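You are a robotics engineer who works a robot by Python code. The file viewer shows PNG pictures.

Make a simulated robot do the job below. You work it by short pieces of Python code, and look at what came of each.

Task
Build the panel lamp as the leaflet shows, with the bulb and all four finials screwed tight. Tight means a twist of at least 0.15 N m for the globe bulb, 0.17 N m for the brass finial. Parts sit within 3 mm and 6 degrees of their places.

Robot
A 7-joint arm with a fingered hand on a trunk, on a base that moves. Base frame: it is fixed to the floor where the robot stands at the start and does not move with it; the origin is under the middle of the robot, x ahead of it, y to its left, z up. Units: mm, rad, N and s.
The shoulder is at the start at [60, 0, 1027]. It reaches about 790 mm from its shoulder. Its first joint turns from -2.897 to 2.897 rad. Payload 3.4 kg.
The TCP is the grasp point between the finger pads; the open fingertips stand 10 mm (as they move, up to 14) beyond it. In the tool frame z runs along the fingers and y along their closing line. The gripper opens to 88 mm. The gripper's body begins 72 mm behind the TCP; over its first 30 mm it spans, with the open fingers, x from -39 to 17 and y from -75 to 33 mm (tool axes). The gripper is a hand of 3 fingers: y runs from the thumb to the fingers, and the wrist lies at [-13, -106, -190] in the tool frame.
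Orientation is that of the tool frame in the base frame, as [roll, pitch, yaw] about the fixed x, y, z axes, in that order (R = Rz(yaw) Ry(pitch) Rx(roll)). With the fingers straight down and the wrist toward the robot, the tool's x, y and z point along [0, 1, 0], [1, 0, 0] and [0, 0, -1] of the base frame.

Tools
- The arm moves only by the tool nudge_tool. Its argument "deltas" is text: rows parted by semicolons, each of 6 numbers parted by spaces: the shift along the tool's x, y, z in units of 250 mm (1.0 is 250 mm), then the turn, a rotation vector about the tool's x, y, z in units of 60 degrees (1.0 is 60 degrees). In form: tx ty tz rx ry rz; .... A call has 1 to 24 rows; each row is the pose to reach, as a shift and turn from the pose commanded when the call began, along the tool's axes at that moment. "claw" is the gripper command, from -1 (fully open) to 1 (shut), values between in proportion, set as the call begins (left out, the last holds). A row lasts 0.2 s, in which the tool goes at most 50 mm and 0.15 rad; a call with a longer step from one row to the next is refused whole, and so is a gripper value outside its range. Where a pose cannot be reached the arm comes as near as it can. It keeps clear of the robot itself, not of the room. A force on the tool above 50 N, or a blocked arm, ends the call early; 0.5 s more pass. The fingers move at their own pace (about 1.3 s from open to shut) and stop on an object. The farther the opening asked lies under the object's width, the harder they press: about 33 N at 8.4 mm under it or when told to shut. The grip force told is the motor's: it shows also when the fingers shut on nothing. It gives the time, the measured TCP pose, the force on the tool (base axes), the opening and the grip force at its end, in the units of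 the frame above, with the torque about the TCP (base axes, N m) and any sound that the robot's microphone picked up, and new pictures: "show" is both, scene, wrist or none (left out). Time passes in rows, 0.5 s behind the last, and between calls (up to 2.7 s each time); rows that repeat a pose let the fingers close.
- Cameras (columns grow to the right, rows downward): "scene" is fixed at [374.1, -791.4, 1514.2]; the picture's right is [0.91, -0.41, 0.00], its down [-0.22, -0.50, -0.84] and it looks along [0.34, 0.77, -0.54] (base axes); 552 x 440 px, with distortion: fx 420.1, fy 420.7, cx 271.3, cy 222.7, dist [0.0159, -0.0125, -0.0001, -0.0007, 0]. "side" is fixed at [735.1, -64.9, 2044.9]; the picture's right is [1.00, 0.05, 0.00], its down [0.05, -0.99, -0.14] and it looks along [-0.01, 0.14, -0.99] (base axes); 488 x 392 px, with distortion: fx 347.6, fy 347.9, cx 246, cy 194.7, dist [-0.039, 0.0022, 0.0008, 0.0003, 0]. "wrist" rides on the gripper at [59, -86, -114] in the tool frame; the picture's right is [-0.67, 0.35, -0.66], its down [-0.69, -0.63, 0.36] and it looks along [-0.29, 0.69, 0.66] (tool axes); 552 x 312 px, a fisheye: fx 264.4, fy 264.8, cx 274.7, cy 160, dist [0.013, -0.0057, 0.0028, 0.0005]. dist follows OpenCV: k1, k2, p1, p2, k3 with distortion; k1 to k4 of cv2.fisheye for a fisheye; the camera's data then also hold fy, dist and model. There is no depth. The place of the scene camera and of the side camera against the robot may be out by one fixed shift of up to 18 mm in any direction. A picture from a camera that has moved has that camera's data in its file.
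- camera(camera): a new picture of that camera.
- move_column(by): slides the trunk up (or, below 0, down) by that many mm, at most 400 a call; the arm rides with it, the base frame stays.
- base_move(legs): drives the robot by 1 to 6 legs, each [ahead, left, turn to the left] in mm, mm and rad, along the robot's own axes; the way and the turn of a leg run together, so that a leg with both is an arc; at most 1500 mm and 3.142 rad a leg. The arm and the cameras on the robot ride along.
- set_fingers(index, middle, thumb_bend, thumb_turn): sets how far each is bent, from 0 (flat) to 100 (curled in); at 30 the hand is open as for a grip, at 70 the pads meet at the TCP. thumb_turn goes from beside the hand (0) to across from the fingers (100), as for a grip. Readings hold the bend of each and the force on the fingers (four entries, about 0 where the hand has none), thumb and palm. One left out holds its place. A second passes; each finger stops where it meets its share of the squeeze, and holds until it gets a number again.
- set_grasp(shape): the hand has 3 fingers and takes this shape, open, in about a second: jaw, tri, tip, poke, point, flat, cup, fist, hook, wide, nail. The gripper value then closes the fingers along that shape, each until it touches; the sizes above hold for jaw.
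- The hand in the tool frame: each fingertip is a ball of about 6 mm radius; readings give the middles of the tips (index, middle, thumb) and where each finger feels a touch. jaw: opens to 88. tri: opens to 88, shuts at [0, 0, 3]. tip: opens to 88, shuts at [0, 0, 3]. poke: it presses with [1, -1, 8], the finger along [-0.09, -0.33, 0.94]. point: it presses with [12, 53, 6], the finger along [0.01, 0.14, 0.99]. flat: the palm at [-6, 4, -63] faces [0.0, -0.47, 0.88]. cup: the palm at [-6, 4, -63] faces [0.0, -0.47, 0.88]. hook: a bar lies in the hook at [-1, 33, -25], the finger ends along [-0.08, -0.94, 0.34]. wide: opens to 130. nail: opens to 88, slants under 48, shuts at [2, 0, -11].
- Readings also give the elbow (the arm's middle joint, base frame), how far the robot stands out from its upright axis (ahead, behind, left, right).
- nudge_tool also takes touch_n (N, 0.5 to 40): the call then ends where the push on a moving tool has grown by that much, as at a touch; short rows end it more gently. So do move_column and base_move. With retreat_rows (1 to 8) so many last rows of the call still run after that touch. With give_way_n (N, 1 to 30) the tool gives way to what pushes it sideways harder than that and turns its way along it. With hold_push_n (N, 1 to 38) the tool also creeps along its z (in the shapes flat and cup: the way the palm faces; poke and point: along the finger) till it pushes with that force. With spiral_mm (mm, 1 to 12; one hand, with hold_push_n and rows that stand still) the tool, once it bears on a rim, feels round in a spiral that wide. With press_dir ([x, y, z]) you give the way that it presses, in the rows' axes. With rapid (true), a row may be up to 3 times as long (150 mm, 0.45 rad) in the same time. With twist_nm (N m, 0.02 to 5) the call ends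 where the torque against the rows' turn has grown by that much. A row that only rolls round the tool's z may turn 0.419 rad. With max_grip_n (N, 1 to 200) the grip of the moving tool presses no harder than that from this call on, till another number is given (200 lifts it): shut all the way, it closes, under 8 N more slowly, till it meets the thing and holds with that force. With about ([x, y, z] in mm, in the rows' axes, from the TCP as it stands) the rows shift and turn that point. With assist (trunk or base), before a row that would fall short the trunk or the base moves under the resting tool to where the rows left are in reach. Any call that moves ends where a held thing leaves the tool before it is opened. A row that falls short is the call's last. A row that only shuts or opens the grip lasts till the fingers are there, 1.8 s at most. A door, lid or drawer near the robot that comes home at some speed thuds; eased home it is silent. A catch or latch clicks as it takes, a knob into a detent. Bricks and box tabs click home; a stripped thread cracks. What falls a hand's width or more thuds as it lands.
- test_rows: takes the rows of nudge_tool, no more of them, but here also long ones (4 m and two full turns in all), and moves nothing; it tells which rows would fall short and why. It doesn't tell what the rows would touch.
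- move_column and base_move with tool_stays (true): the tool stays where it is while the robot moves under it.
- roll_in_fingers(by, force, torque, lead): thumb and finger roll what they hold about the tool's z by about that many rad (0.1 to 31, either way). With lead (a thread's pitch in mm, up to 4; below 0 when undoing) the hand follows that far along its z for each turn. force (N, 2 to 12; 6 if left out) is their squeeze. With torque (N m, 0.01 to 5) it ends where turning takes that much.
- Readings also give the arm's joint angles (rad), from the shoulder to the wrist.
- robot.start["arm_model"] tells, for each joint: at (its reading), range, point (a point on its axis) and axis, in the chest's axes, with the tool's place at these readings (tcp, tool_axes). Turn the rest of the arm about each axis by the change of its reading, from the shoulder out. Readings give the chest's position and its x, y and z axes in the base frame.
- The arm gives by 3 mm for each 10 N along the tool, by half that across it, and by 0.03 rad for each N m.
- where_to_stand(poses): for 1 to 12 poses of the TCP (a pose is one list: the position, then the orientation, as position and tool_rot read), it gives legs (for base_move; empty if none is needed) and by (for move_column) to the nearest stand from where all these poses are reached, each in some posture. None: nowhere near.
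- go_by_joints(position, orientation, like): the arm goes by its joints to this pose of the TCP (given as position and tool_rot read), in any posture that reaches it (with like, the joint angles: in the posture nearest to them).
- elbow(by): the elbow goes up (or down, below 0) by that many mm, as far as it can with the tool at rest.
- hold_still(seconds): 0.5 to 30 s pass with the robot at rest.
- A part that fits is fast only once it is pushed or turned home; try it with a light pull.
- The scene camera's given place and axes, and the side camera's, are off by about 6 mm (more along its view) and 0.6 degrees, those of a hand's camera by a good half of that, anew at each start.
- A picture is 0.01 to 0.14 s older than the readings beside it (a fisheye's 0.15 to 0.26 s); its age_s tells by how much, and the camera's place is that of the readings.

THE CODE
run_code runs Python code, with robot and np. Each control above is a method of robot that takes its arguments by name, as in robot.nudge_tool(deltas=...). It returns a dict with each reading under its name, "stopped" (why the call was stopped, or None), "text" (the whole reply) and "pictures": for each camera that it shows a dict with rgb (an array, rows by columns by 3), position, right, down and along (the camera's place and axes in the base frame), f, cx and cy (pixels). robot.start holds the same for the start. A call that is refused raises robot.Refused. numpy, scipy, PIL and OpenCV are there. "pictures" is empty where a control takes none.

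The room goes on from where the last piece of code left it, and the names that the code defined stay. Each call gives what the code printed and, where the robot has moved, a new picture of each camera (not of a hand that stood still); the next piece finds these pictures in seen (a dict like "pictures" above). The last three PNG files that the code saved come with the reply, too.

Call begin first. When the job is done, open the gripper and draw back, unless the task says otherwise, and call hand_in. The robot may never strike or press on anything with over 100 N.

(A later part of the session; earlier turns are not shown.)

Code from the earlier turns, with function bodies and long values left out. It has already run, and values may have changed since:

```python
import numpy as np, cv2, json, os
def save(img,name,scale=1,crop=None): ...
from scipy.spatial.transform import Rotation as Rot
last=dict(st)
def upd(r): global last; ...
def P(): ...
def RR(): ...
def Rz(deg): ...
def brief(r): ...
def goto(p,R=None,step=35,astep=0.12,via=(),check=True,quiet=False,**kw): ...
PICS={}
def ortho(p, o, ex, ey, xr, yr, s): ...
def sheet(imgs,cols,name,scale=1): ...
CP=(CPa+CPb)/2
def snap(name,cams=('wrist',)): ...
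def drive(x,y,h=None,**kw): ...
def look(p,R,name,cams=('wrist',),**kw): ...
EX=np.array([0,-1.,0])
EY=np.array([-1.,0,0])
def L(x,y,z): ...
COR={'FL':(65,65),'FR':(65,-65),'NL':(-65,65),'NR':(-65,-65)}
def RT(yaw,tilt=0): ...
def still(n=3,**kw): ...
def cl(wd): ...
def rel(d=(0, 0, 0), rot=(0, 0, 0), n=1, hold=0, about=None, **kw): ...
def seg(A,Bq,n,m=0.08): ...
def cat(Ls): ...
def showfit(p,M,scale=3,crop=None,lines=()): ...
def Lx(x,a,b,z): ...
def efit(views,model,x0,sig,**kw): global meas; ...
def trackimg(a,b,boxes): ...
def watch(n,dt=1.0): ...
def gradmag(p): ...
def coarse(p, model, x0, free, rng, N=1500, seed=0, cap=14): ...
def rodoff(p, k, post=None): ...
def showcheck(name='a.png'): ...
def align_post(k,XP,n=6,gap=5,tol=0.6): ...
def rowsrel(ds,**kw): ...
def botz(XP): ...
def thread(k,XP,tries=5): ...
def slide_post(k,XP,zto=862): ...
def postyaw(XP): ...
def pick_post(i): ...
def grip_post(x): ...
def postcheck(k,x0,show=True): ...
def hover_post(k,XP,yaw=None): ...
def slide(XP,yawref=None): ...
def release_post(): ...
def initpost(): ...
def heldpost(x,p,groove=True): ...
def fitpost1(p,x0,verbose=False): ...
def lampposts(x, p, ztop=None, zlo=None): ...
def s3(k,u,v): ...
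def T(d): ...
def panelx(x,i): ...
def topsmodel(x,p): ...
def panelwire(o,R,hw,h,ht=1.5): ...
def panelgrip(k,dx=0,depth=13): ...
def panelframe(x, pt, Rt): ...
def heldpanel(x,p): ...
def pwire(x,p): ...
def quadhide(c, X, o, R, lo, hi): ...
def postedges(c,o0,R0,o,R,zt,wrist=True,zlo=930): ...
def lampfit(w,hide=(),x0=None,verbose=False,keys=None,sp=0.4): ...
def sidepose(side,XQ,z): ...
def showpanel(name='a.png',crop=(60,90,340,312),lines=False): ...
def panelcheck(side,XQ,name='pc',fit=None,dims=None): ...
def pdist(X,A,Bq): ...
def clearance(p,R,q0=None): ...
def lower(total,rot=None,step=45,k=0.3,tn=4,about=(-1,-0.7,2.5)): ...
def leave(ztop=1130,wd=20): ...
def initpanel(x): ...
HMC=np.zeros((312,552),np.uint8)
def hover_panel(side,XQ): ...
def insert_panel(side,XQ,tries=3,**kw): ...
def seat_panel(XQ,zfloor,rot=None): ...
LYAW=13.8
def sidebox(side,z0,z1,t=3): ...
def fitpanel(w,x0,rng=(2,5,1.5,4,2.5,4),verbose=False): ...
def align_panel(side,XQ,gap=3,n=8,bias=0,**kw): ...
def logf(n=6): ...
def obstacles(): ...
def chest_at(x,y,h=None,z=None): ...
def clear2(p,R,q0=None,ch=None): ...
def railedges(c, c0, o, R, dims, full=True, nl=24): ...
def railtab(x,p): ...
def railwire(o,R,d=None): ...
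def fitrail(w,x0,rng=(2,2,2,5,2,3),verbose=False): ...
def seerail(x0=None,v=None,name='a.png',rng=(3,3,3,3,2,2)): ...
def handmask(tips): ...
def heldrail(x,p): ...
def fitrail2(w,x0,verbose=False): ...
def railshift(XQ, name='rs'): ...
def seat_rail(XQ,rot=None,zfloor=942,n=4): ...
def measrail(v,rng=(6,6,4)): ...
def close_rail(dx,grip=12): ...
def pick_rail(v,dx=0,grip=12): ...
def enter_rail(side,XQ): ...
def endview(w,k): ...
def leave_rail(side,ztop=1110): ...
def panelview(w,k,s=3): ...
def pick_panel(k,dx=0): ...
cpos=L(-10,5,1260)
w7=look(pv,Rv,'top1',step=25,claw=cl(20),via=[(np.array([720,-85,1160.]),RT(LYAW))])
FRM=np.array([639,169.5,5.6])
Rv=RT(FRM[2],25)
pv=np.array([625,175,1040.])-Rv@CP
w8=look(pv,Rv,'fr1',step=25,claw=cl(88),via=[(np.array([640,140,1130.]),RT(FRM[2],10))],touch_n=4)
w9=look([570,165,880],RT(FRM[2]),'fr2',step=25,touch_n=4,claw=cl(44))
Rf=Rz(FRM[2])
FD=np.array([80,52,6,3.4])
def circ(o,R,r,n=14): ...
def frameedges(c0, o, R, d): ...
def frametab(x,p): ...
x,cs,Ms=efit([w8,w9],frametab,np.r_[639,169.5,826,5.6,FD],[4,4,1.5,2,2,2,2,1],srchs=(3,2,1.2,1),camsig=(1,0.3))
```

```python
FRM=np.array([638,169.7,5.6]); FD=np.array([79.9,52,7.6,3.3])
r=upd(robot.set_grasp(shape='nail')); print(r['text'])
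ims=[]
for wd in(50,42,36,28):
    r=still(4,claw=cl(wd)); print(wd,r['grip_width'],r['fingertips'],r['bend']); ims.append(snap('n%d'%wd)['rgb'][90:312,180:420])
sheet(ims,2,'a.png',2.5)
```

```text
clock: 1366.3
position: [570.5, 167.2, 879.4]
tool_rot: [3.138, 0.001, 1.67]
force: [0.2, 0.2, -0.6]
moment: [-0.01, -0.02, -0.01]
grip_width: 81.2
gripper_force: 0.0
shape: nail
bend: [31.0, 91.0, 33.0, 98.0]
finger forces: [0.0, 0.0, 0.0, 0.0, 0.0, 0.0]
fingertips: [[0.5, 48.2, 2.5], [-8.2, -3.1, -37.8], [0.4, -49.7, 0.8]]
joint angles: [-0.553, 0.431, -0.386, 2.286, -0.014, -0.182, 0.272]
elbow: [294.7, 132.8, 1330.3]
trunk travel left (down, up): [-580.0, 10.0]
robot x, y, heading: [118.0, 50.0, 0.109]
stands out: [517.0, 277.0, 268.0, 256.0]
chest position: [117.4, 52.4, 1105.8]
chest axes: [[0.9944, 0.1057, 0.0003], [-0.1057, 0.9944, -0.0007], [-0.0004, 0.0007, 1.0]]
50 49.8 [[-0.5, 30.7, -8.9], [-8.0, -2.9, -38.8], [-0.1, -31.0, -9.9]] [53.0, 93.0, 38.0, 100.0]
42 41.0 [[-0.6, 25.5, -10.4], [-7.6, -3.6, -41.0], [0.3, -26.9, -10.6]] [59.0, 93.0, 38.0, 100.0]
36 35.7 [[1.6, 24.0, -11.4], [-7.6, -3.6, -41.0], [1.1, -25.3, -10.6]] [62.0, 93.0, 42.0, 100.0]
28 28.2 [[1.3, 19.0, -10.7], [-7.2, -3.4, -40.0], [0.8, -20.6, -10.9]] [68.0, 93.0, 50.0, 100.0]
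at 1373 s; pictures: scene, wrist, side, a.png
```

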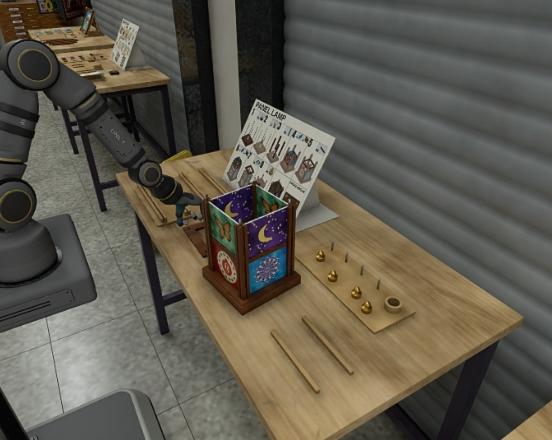

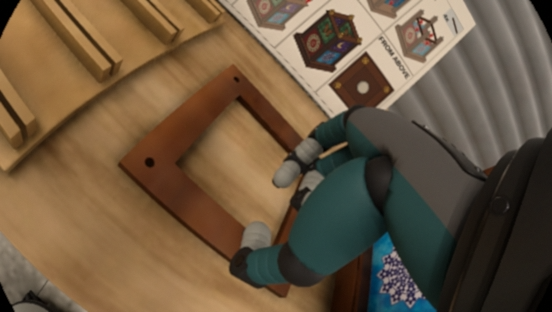

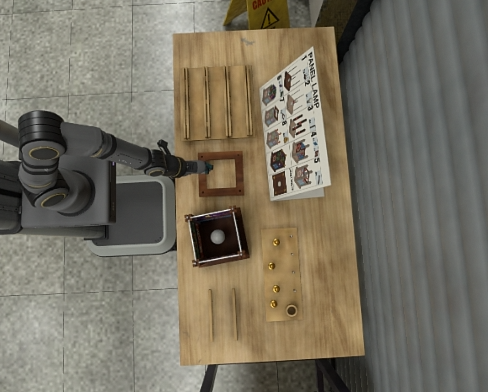

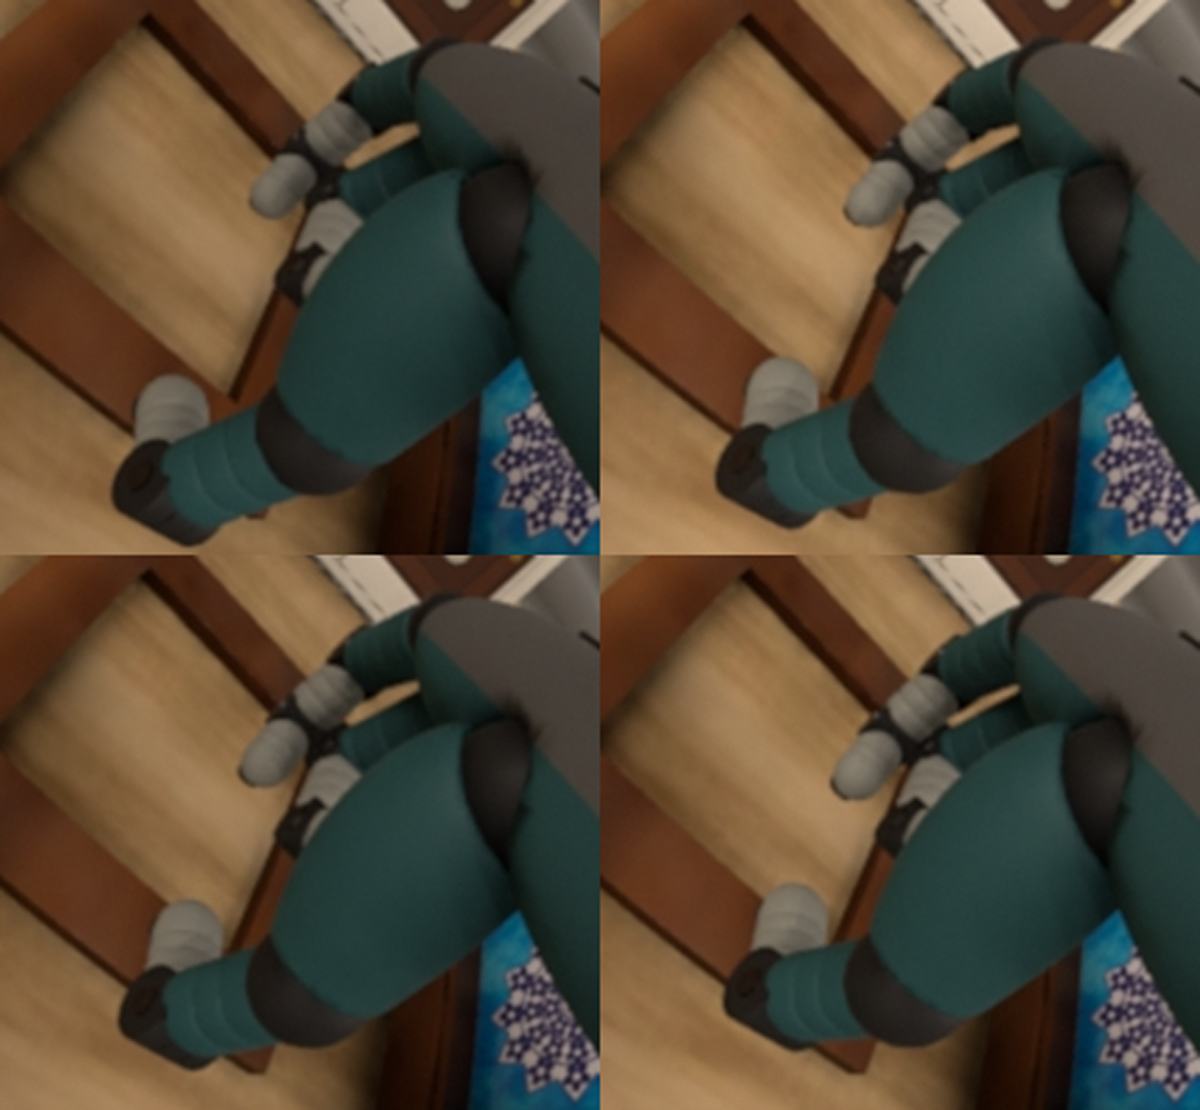

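```python
Rg=RT(FRM[2]); bm=np.r_[FRM[:2],820]-Rg@[0,66,0]; pg=bm-Rg@[0.8,-0.7,0]
still(3,claw=cl(42))
goto(pg+[0,0,16],Rg,step=12,touch_n=3)
upd(robot.hold_still(seconds=0.5)); w=snap('fr3')
x=coarse(w,frametab,[638,169.7,828,5.6],(0,1,3),(3,3,1))
x,cs,Ms=efit([w],frametab,x,[3,3,1,2],srchs=(2,1.2,1)); FRM=x[[0,1,3]]
Rg=RT(FRM[2]); bm=np.r_[FRM[:2],820]-Rg@[0,66,0]; pg=bm-Rg@[0.8,-0.7,0]
d=pg+[0,0,3]-P(); rv=np.degrees(Rot.from_matrix(Rg@RR().T).as_rotvec()); print('correct',d,rv)
r=rel(d,rot=[0,0,rv[2]],n=5,touch_n=2); assert not r['stopped']
r=rel([0,0,-11],n=8,touch_n=2); print(r['finger forces'],r.get('touch'),r['fingertips'])
save(snap('fr4')['rgb'],'a.png',4,(110,50,400,312))
```

```text
t=1376 pos [572.7, 161.2, 834.7] F [-0.2, 0.8, -0.6] M [0.01, -0.01, -0.02] w 41.8 gf 0.2 stop=None err [-0.4 -1.3 -1.3] 0.004
fit [637.91 169.16 827.97   5.58] +- [0.09 0.07 0.1  0.05] n 143 med 0.08 px
correct [  0.3    0.91 -11.7 ] [ 0.04  0.21 -0.1 ]
t=1378 pos [572.7, 161.4, 823.6] F [0.3, 0.2, 0.6] M [0.02, -0.02, -0.02] w 41.8 gf 0.1 stop=None  
t=1380 pos [573.2, 163.3, 815.6] F [0.0, -0.1, 0.8] M [0.01, -0.03, 0.06] w 41.8 gf 0.3 stop=stopped in row 8: the force on the tool changed by as much as was asked; the commanded pose now lies on the row's line, as far along as the tool got  ["stopped in row 8: the force on the tool changed by as much as was asked; the commanded pose now lies on the row's line, as far along as the tool got"]
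[1.0, 0.0, 0.0, 0.0, 0.0, 0.0] [[3.2, 25.5, -3.5], None, None] [[0.1, 27.9, -10.7], [-7.2, -3.4, -40.0], [0.4, -28.4, -11.1]]
at 1380 s; pictures: scene, wrist, side, a.png
```

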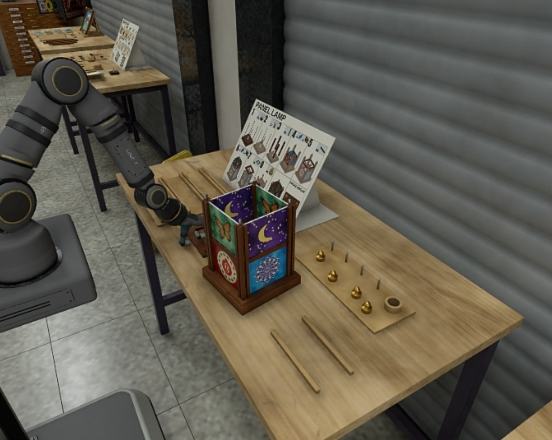

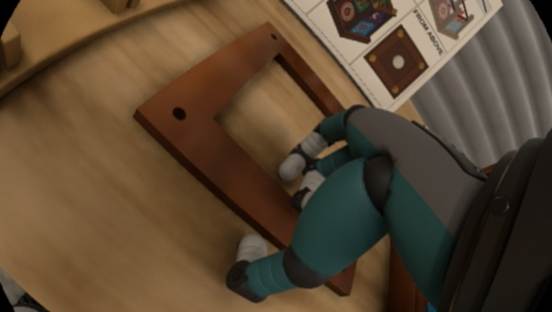

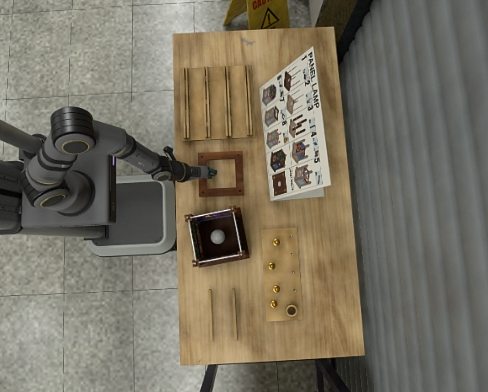

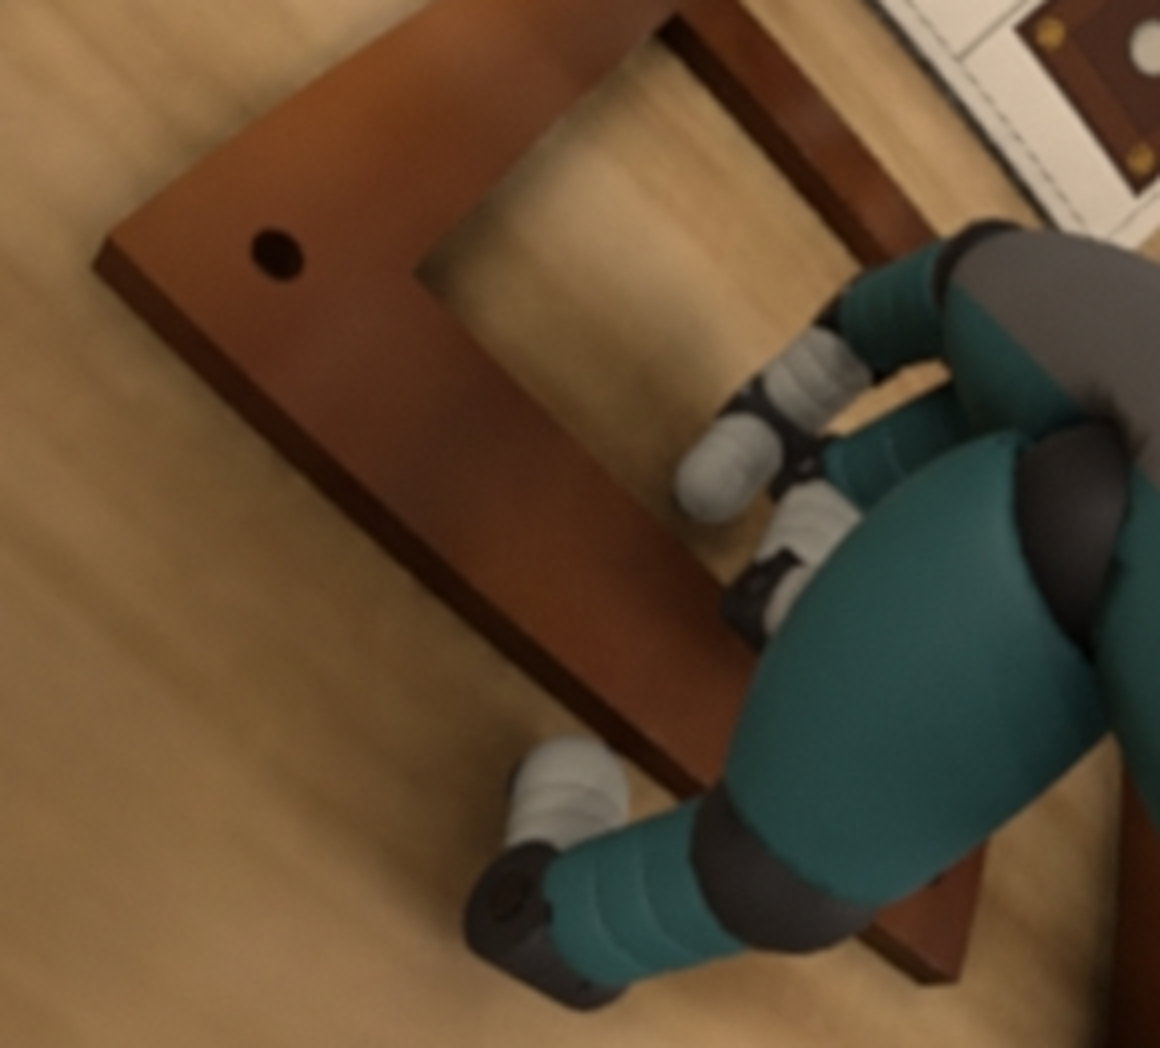

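```python
r=still(5,hold_push_n=3); print(brief(r),r['finger forces'],r.get('touch'),r['fingertips'],r['mean force'])
r=still(14,claw=1,max_grip_n=5,hold_push_n=3); print(brief(r),r['finger forces'],r.get('touch'),r['fingertips'],r['mean force'])
r=still(8,claw=1,max_grip_n=14,hold_push_n=3); print(brief(r),r['finger forces'],r.get('touch'),r['fingertips'],r['mean force'])
save(snap('fr5')['rgb'],'a.png',4,(110,10,400,312))
```

```text
t=1382 pos [573.2, 163.1, 815.4] F [-0.5, -0.4, 3.1] M [0.01, -0.02, -0.02] w 41.8 gf 0.1 stop=None [2.0, 0.0, 0.0, 0.0, 1.2, 0.1] [[3.3, 24.4, -3.7], None, [-2.8, -23.9, -4.3]] [[0.1, 27.9, -10.7], [-7.2, -3.4, -40.0], [0.4, -28.4, -11.1]] [-0.5, -0.01, 2.36]
t=1385 pos [572.8, 162.9, 815.3] F [-1.9, -0.2, 3.3] M [0.02, 0.02, 0.03] w 22.5 gf 5.2 stop=None [8.1, 0.0, 0.0, 0.0, 9.5, 0.0] [[0.7, 8.8, -8.1], None, [1.1, -19.0, -9.5]] [[2.1, 12.9, -10.3], [-6.8, -2.7, -48.5], [0.3, -24.4, -10.9]] [-0.17, 0.0, 2.91]
t=1386 pos [574.4, 162.7, 815.7] F [-0.5, -0.6, 0.8] M [0.0, 0.03, 0.03] w 19.2 gf 13.8 stop=None [17.3, 0.1, 0.1, 0.0, 18.1, 0.0] [[-0.1, 11.0, -6.2], None, [-0.4, -17.2, -7.4]] [[1.8, 14.6, -9.0], [-7.3, -1.7, -49.3], [0.9, -21.1, -9.3]] [-1.53, -0.24, 3.72]
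at 1386 s; pictures: scene, wrist, side, a.png
```

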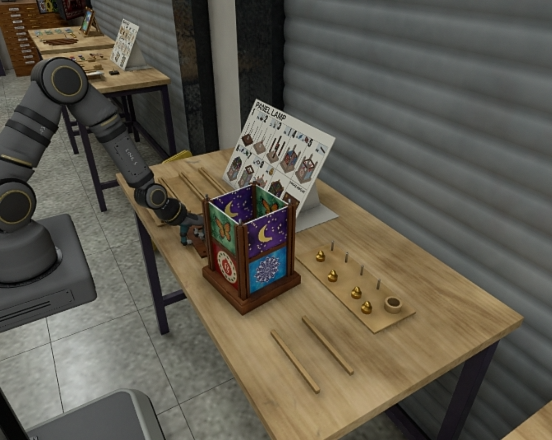

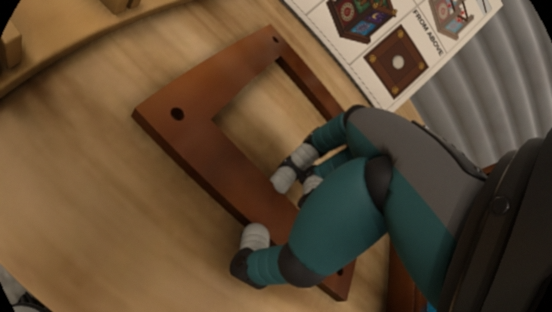

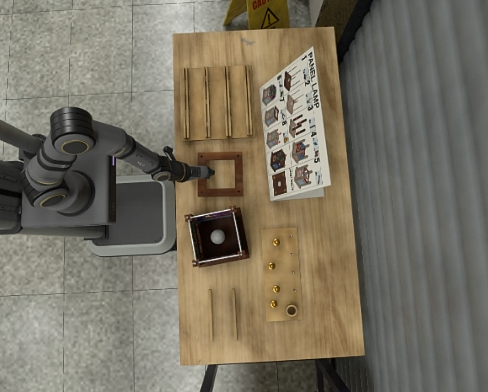

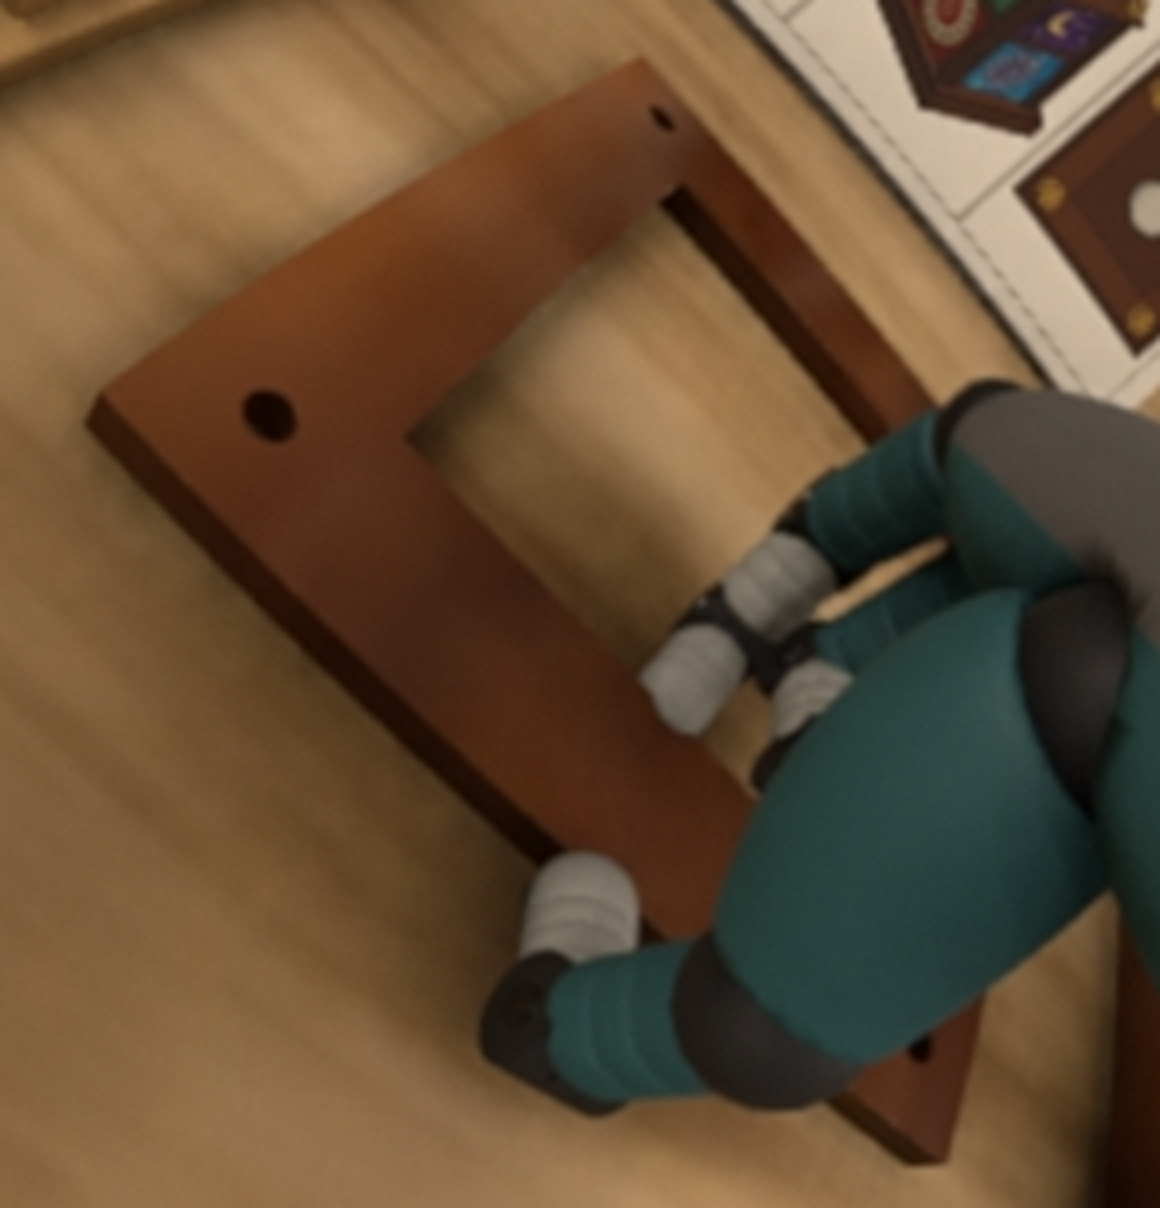

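```python
def heldframe(x,p):
    # x: middle of the near bar's top in the tool, and turn in degrees
    o,R=panelframe(x,p['tcp'],p['R']); return frameedges(np.array([59.,-86-66+3,-102]),o+R@[0,66,0],R,FD)
poly=np.array([(635,680),(690,590),(720,540),(800,490),(830,455),(925,400),(975,365),(1160,400),(1768,560),(1768,1208),(1170,1208),(1130,960),(1100,915),(860,1090),(790,1125),(690,1112),(600,1135),(470,1070),(465,1000),(505,950),(510,880),(570,835),(640,860),(655,930),(700,915),(715,840),(745,790),(745,750),(690,745)])/4+[110,10]
HMF=np.zeros_like(HMC); cv2.fillPoly(HMF,[(poly*8).round().astype(np.int32)],int(HMC.max()),cv2.LINE_8,3)
HMF[:,420:]=HMC[:,420:]; HMF[:,:100]=HMC[:,:100]
def fwire(x,p):
    o,R=panelframe(x,p['tcp'],p['R']); o=o+R@[0,66,0]
    return [[o+R@[a*h,b*h,0] for a,b in[(1,1),(1,-1),(-1,-1),(-1,1),(1,1)]] for h in FD[:2]]
def fitframe(w,x0,rng=(2,2,2,4,3,3),verbose=False):
    w['mask']=HMF; best=None
    for sd,rg in ((0,(1,1,1,1,1,1)),(1,rng),(2,rng)):
        x=coarse(w,heldframe,x0,range(6),rg,N=2000,seed=sd)
        if sd: x=coarse(w,heldframe,x,range(6),(1,1,1,1,1,1),N=1000,seed=sd)
        x,cs,Ms=efit([w],heldframe,x,[3,3,3,3,3,3],srchs=(1.5,1),verbose=verbose)
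        n=Ms[0][2].sum()
        if best is None or n>best[0]+3: best=(n,x,Ms[0])
    fitframe.n=best[0]; return best[1],best[2]
def seeframe(x0,name='a.png',**kw):
    upd(robot.hold_still(seconds=0.5)); w=snap('ff'); x,M=fitframe(w,x0,**kw)
    print('frame in tool',x,'n',fitframe.n,last['fingertips'],last['finger forces'],last['mean force'])
    save(showfit(w,M,4,(100,0,400,312),lines=fwire(x,w)),name); return x
XF=seeframe(np.array([0.8,-3.3,-12.3,0,0,0.]))
rel([0,0,16],n=4,hold=2)
XF=seeframe(XF,rng=(2,2,2,8,4,3))
upd(robot.hold_still(seconds=3)); XF=seeframe(XF)
```

```text
frame in tool [  0.58  -3.61 -11.27   0.22   0.16   1.23] n 145 [[1.8, 14.6, -9.0], [-7.3, -1.7, -49.3], [0.9, -21.1, -9.3]] [16.9, 0.0, 0.0, 0.0, 18.0, 0.1] [-0.79, -0.25, 1.58]
t=1388 pos [572.4, 161.5, 832.3] F [0.2, -0.6, -0.7] M [-0.02, 0.05, 0.01] w 18.6 gf 14.5 stop=None [-0.01, -0.51, -0.43] 
frame in tool [  0.34  -3.31 -11.07   1.56  -1.28   0.05] n 147 [[2.6, 15.8, -9.1], [-7.3, -1.7, -49.3], [0.3, -20.4, -9.9]] [16.0, 0.1, 0.1, 0.1, 16.1, 0.1] [-0.22, -0.32, -1.03]
frame in tool [  0.04  -3.25 -11.03   1.95  -1.59  -1.3 ] n 141 [[2.6, 15.8, -9.1], [-7.3, -1.7, -49.3], [0.3, -20.4, -9.9]] [16.0, 0.1, 0.1, 0.0, 16.0, 0.1] [0.05, -0.01, -0.73]
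at 1392 s; pictures: scene, wrist, side, a.png
```

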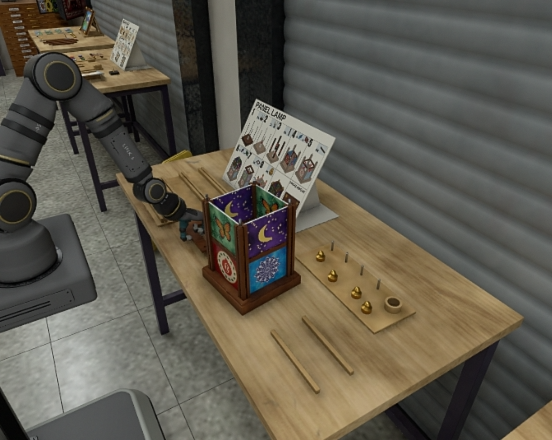

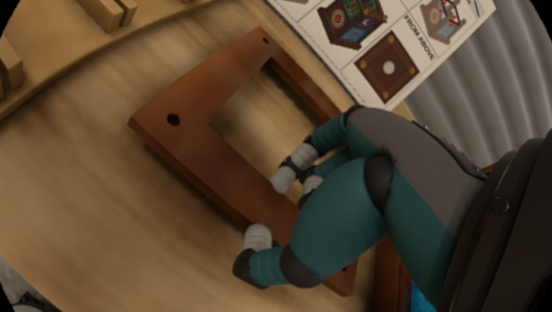

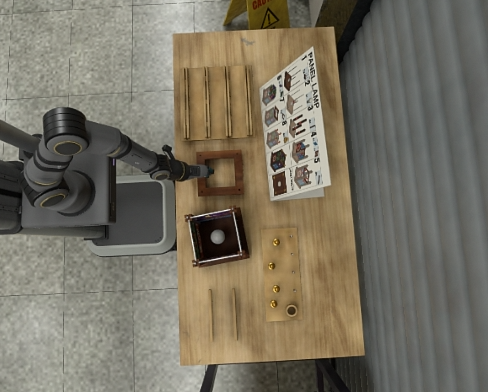

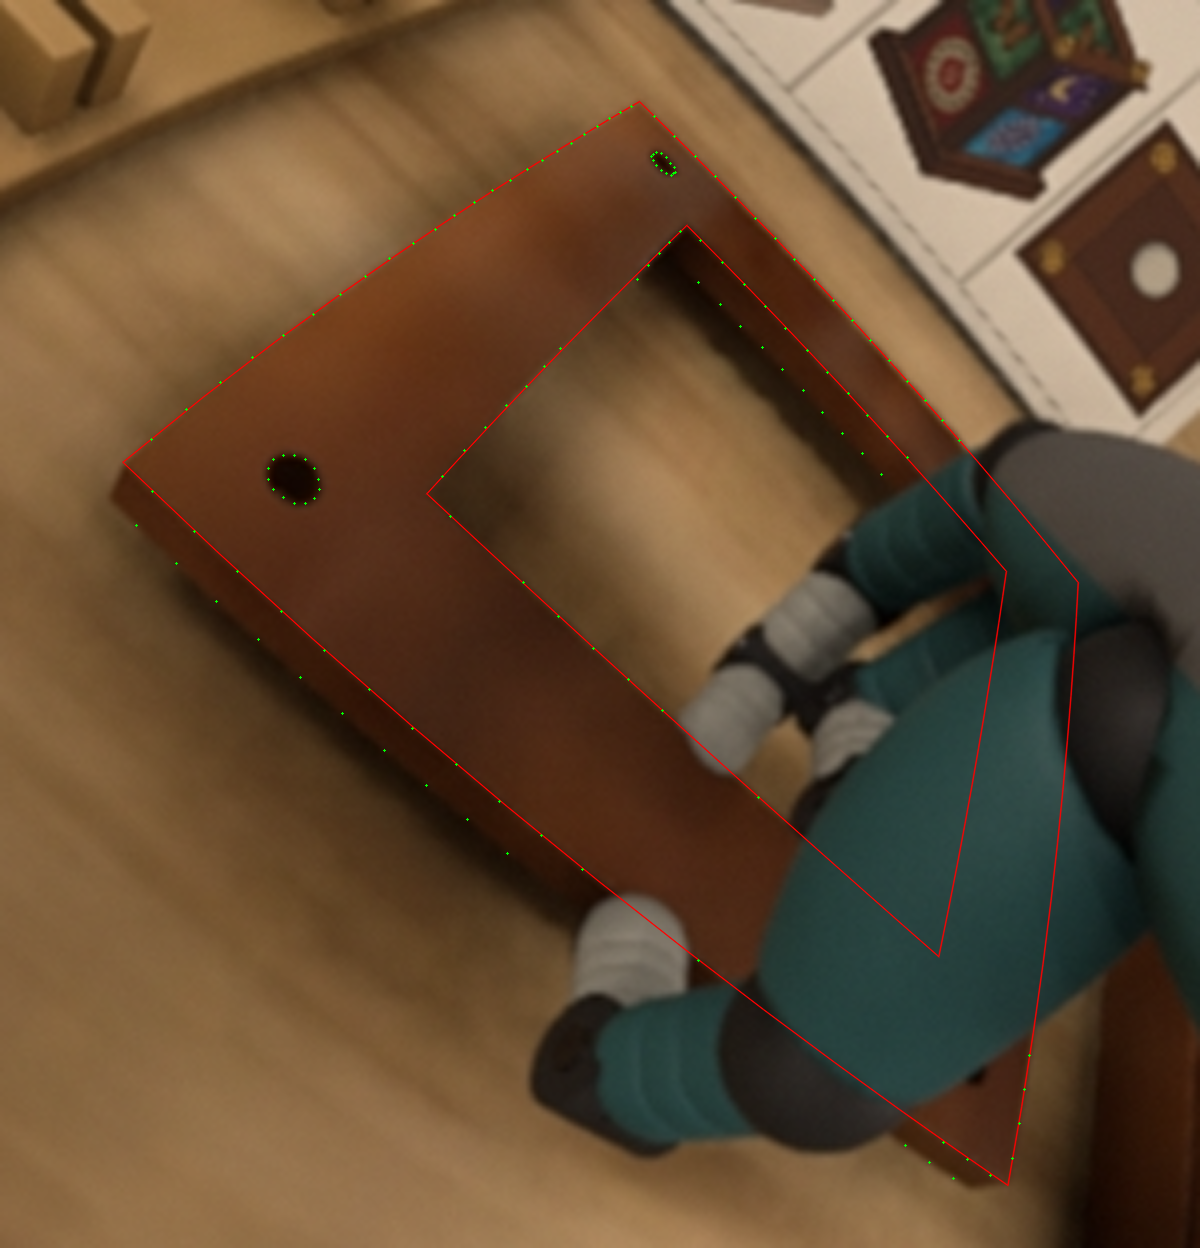

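```python
for i in range(5):
    upd(robot.hold_still(seconds=1.5)); XF=seeframe(XF); print(last.get('touch'))
```

```text
frame in tool [  0.04  -3.27 -11.07   1.97  -1.57  -1.33] n 142 [[2.6, 15.8, -9.1], [-7.3, -1.7, -49.3], [0.3, -20.4, -9.9]] [16.1, 0.0, 0.0, 0.0, 15.9, 0.0] [-0.23, -0.26, -0.82]
[[0.3, 10.3, -5.8], None, [-1.7, -16.5, -7.4]]
frame in tool [  0.02  -3.29 -11.07   1.97  -1.56  -1.35] n 142 [[2.6, 15.8, -9.1], [-7.3, -1.7, -49.3], [0.3, -20.4, -9.9]] [16.0, 0.0, 0.0, 0.0, 16.0, 0.0] [-0.1, -0.18, -0.74]
[[-0.4, 11.3, -6.0], None, [-2.0, -16.7, -7.2]]
frame in tool [  0.02  -3.29 -11.09   1.98  -1.56  -1.36] n 140 [[2.6, 15.8, -9.1], [-7.3, -1.7, -49.3], [0.3, -20.4, -9.9]] [16.0, 0.0, 0.0, 0.0, 16.0, 0.1] [0.61, -0.18, -0.74]
[[0.1, 11.9, -6.2], None, [-2.2, -16.7, -7.0]]
frame in tool [  0.04  -3.28 -11.07   1.96  -1.57  -1.36] n 141 [[2.6, 15.8, -9.1], [-7.3, -1.7, -49.3], [0.3, -20.4, -9.9]] [16.7, 0.0, 0.0, 0.0, 16.6, 0.1] [0.21, 0.09, -0.7]
[[-0.9, 10.5, -5.7], None, [-2.0, -16.7, -6.9]]
frame in tool [  0.17  -3.37 -11.23   1.43  -1.45  -1.8 ] n 139 [[2.6, 15.8, -9.1], [-7.3, -1.7, -49.3], [0.3, -20.4, -9.9]] [16.6, 0.0, 0.0, 0.0, 16.4, 0.0] [-0.33, -0.42, -0.81]
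[[0.8, 11.1, -6.2], None, [-2.1, -17.1, -8.2]]
at 1402 s; pictures: scene, wrist, side, a.png
```

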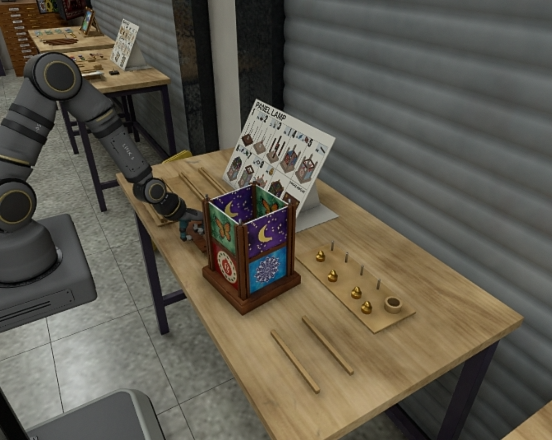

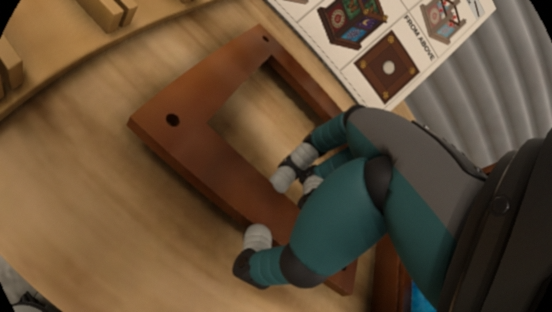

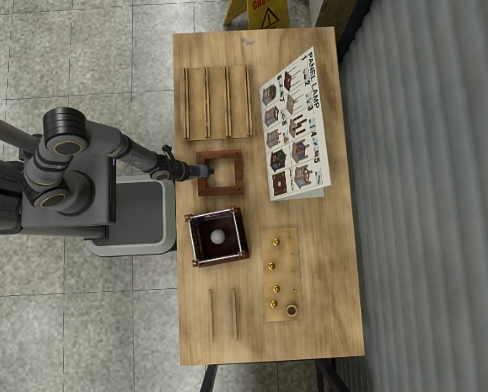

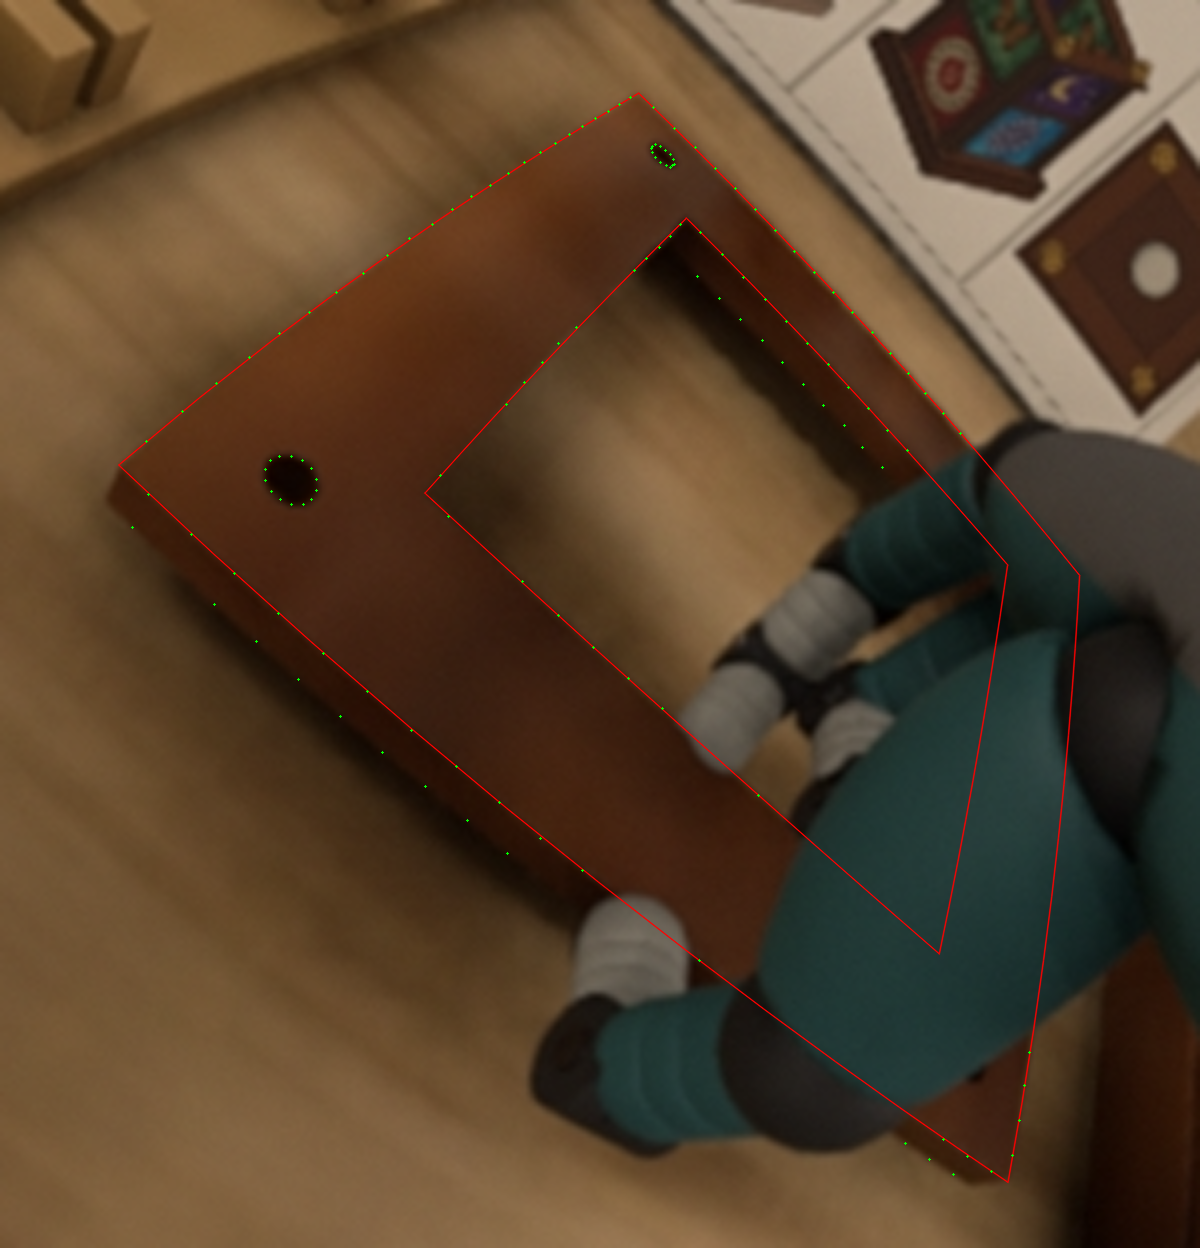

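```python
goto(P()+[-5,8,90],RR(),step=10)
XF=seeframe(XF)
assert fitframe.n>110 and np.abs(XF[3:5]).max()<6
goto(np.r_[P()[:2],1112],RR(),step=12); print(last['joint angles'])
XF=seeframe(XF)
def framepose(XF,zbot,off=(0,0)):
    Rt=RT(LYAW)@Rot.from_rotvec(np.radians(XF[3:6])).as_matrix().T
    return L(-66+off[0],off[1],zbot+8)-Rt@XF[:3],Rt
assert fitframe.n>110 and np.abs(XF[3:5]).max()<6
goto(*framepose(XF,1105),step=12); print(last['joint angles'])
XF=seeframe(XF); PICS['fh1']=PICS['ff_wrist']
```

```text
t=1405 pos [567.7, 170.1, 922.6] F [0.0, -0.1, -0.6] M [0.01, 0.01, -0.02] w 19.2 gf 13.6 stop=None err [0.2 0.6 0.4] 0.002
frame in tool [  0.38  -2.92 -10.74   1.94  -1.83  -2.18] n 141 [[2.6, 15.8, -9.1], [-7.3, -1.7, -49.3], [0.3, -20.4, -9.9]] [16.9, 0.0, 0.0, 0.0, 16.8, 0.0] [0.13, 0.03, -0.53]
t=1409 pos [569.5, 170.2, 1112.2] F [-0.4, -0.1, -0.1] M [0.01, 0.05, 0.0] w 19.2 gf 13.3 stop=None err [1.7 0.2 0.2] 0.000
[-1.316, -0.304, -0.974, 2.049, -0.675, 0.723, 0.691]
frame in tool [  0.73  -2.65 -11.71   5.52  -1.97   0.7 ] n 147 [[2.6, 15.8, -9.1], [-7.3, -1.7, -49.3], [1.0, -20.9, -10.6]] [17.5, 0.1, 0.0, 0.0, 17.7, 0.1] [0.22, 0.23, -1.19]
t=1415 pos [588.3, -68.5, 1101.9] F [0.0, 0.1, -0.3] M [-0.05, 0.05, 0.02] w 19.1 gf 14.1 stop=None err [-1.1  1.   0.3] 0.002
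[-1.232, -0.922, -1.344, 1.915, -0.778, 0.801, -0.113]
frame in tool [  0.26  -2.64 -11.66   5.94  -2.33  -1.55] n 141 [[2.6, 15.8, -9.1], [-7.3, -1.7, -49.3], [0.3, -20.2, -11.5]] [17.5, 0.1, 0.1, 0.0, 17.5, 0.1] [0.09, -0.3, -0.51]
at 1415 s; pictures: scene, wrist, side, a.png
```

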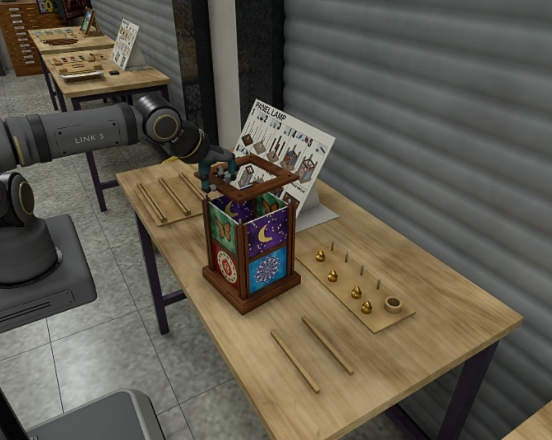

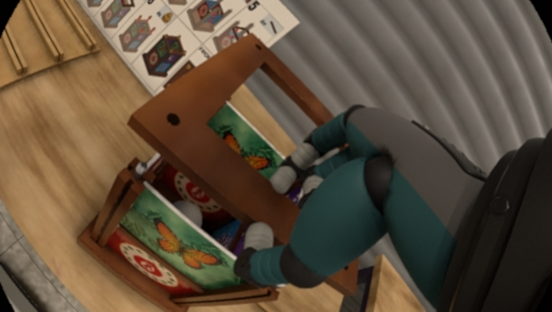

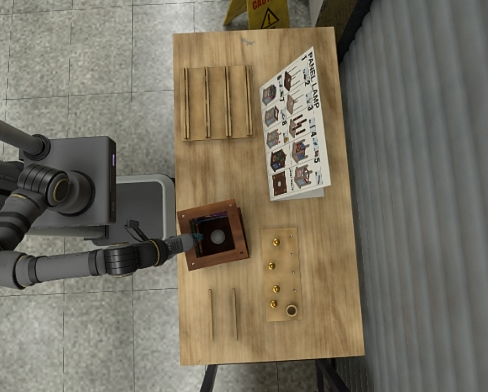

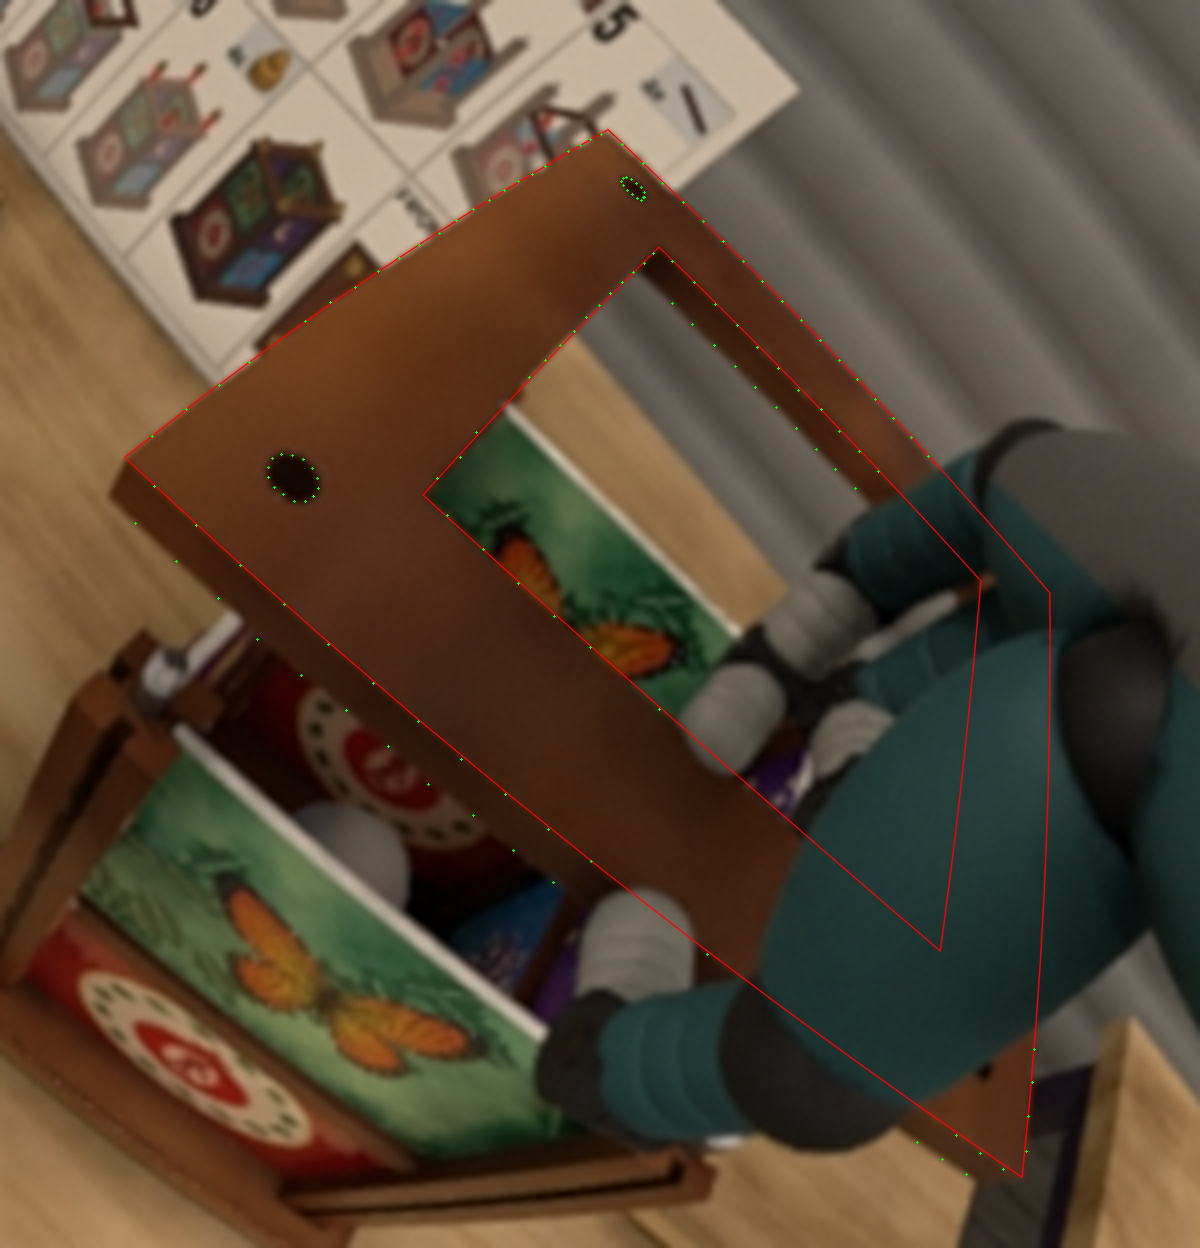

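```python
r=goto(*framepose(XF,1067),step=10,touch_n=2)
XF=seeframe(XF); w=PICS['ff_wrist']; PICS['fh2']=w; print(last.get('touch'))
sc=snap('fh2',('scene','side'))
save(sc['scene']['rgb'],'b.png',8,(190,150,320,260))
```

```text
t=1417 pos [589.8, -69.1, 1063.7] F [-0.1, -0.5, -0.4] M [-0.01, 0.06, 0.0] w 18.9 gf 13.8 stop=None err [0.4 0.  0. ] 0.006
frame in tool [  0.2   -2.83 -11.2    5.14  -2.59  -2.81] n 140 [[2.0, 14.2, -9.7], [-7.3, -1.7, -49.3], [-1.7, -19.8, -9.9]] [16.4, 0.0, 0.0, 0.0, 16.4, 0.0] [0.28, -0.05, -1.01]
[[0.2, 11.4, -8.1], None, [-0.6, -16.9, -10.0]]
at 1418 s; pictures: scene, wrist, side, a.png, b.png
```

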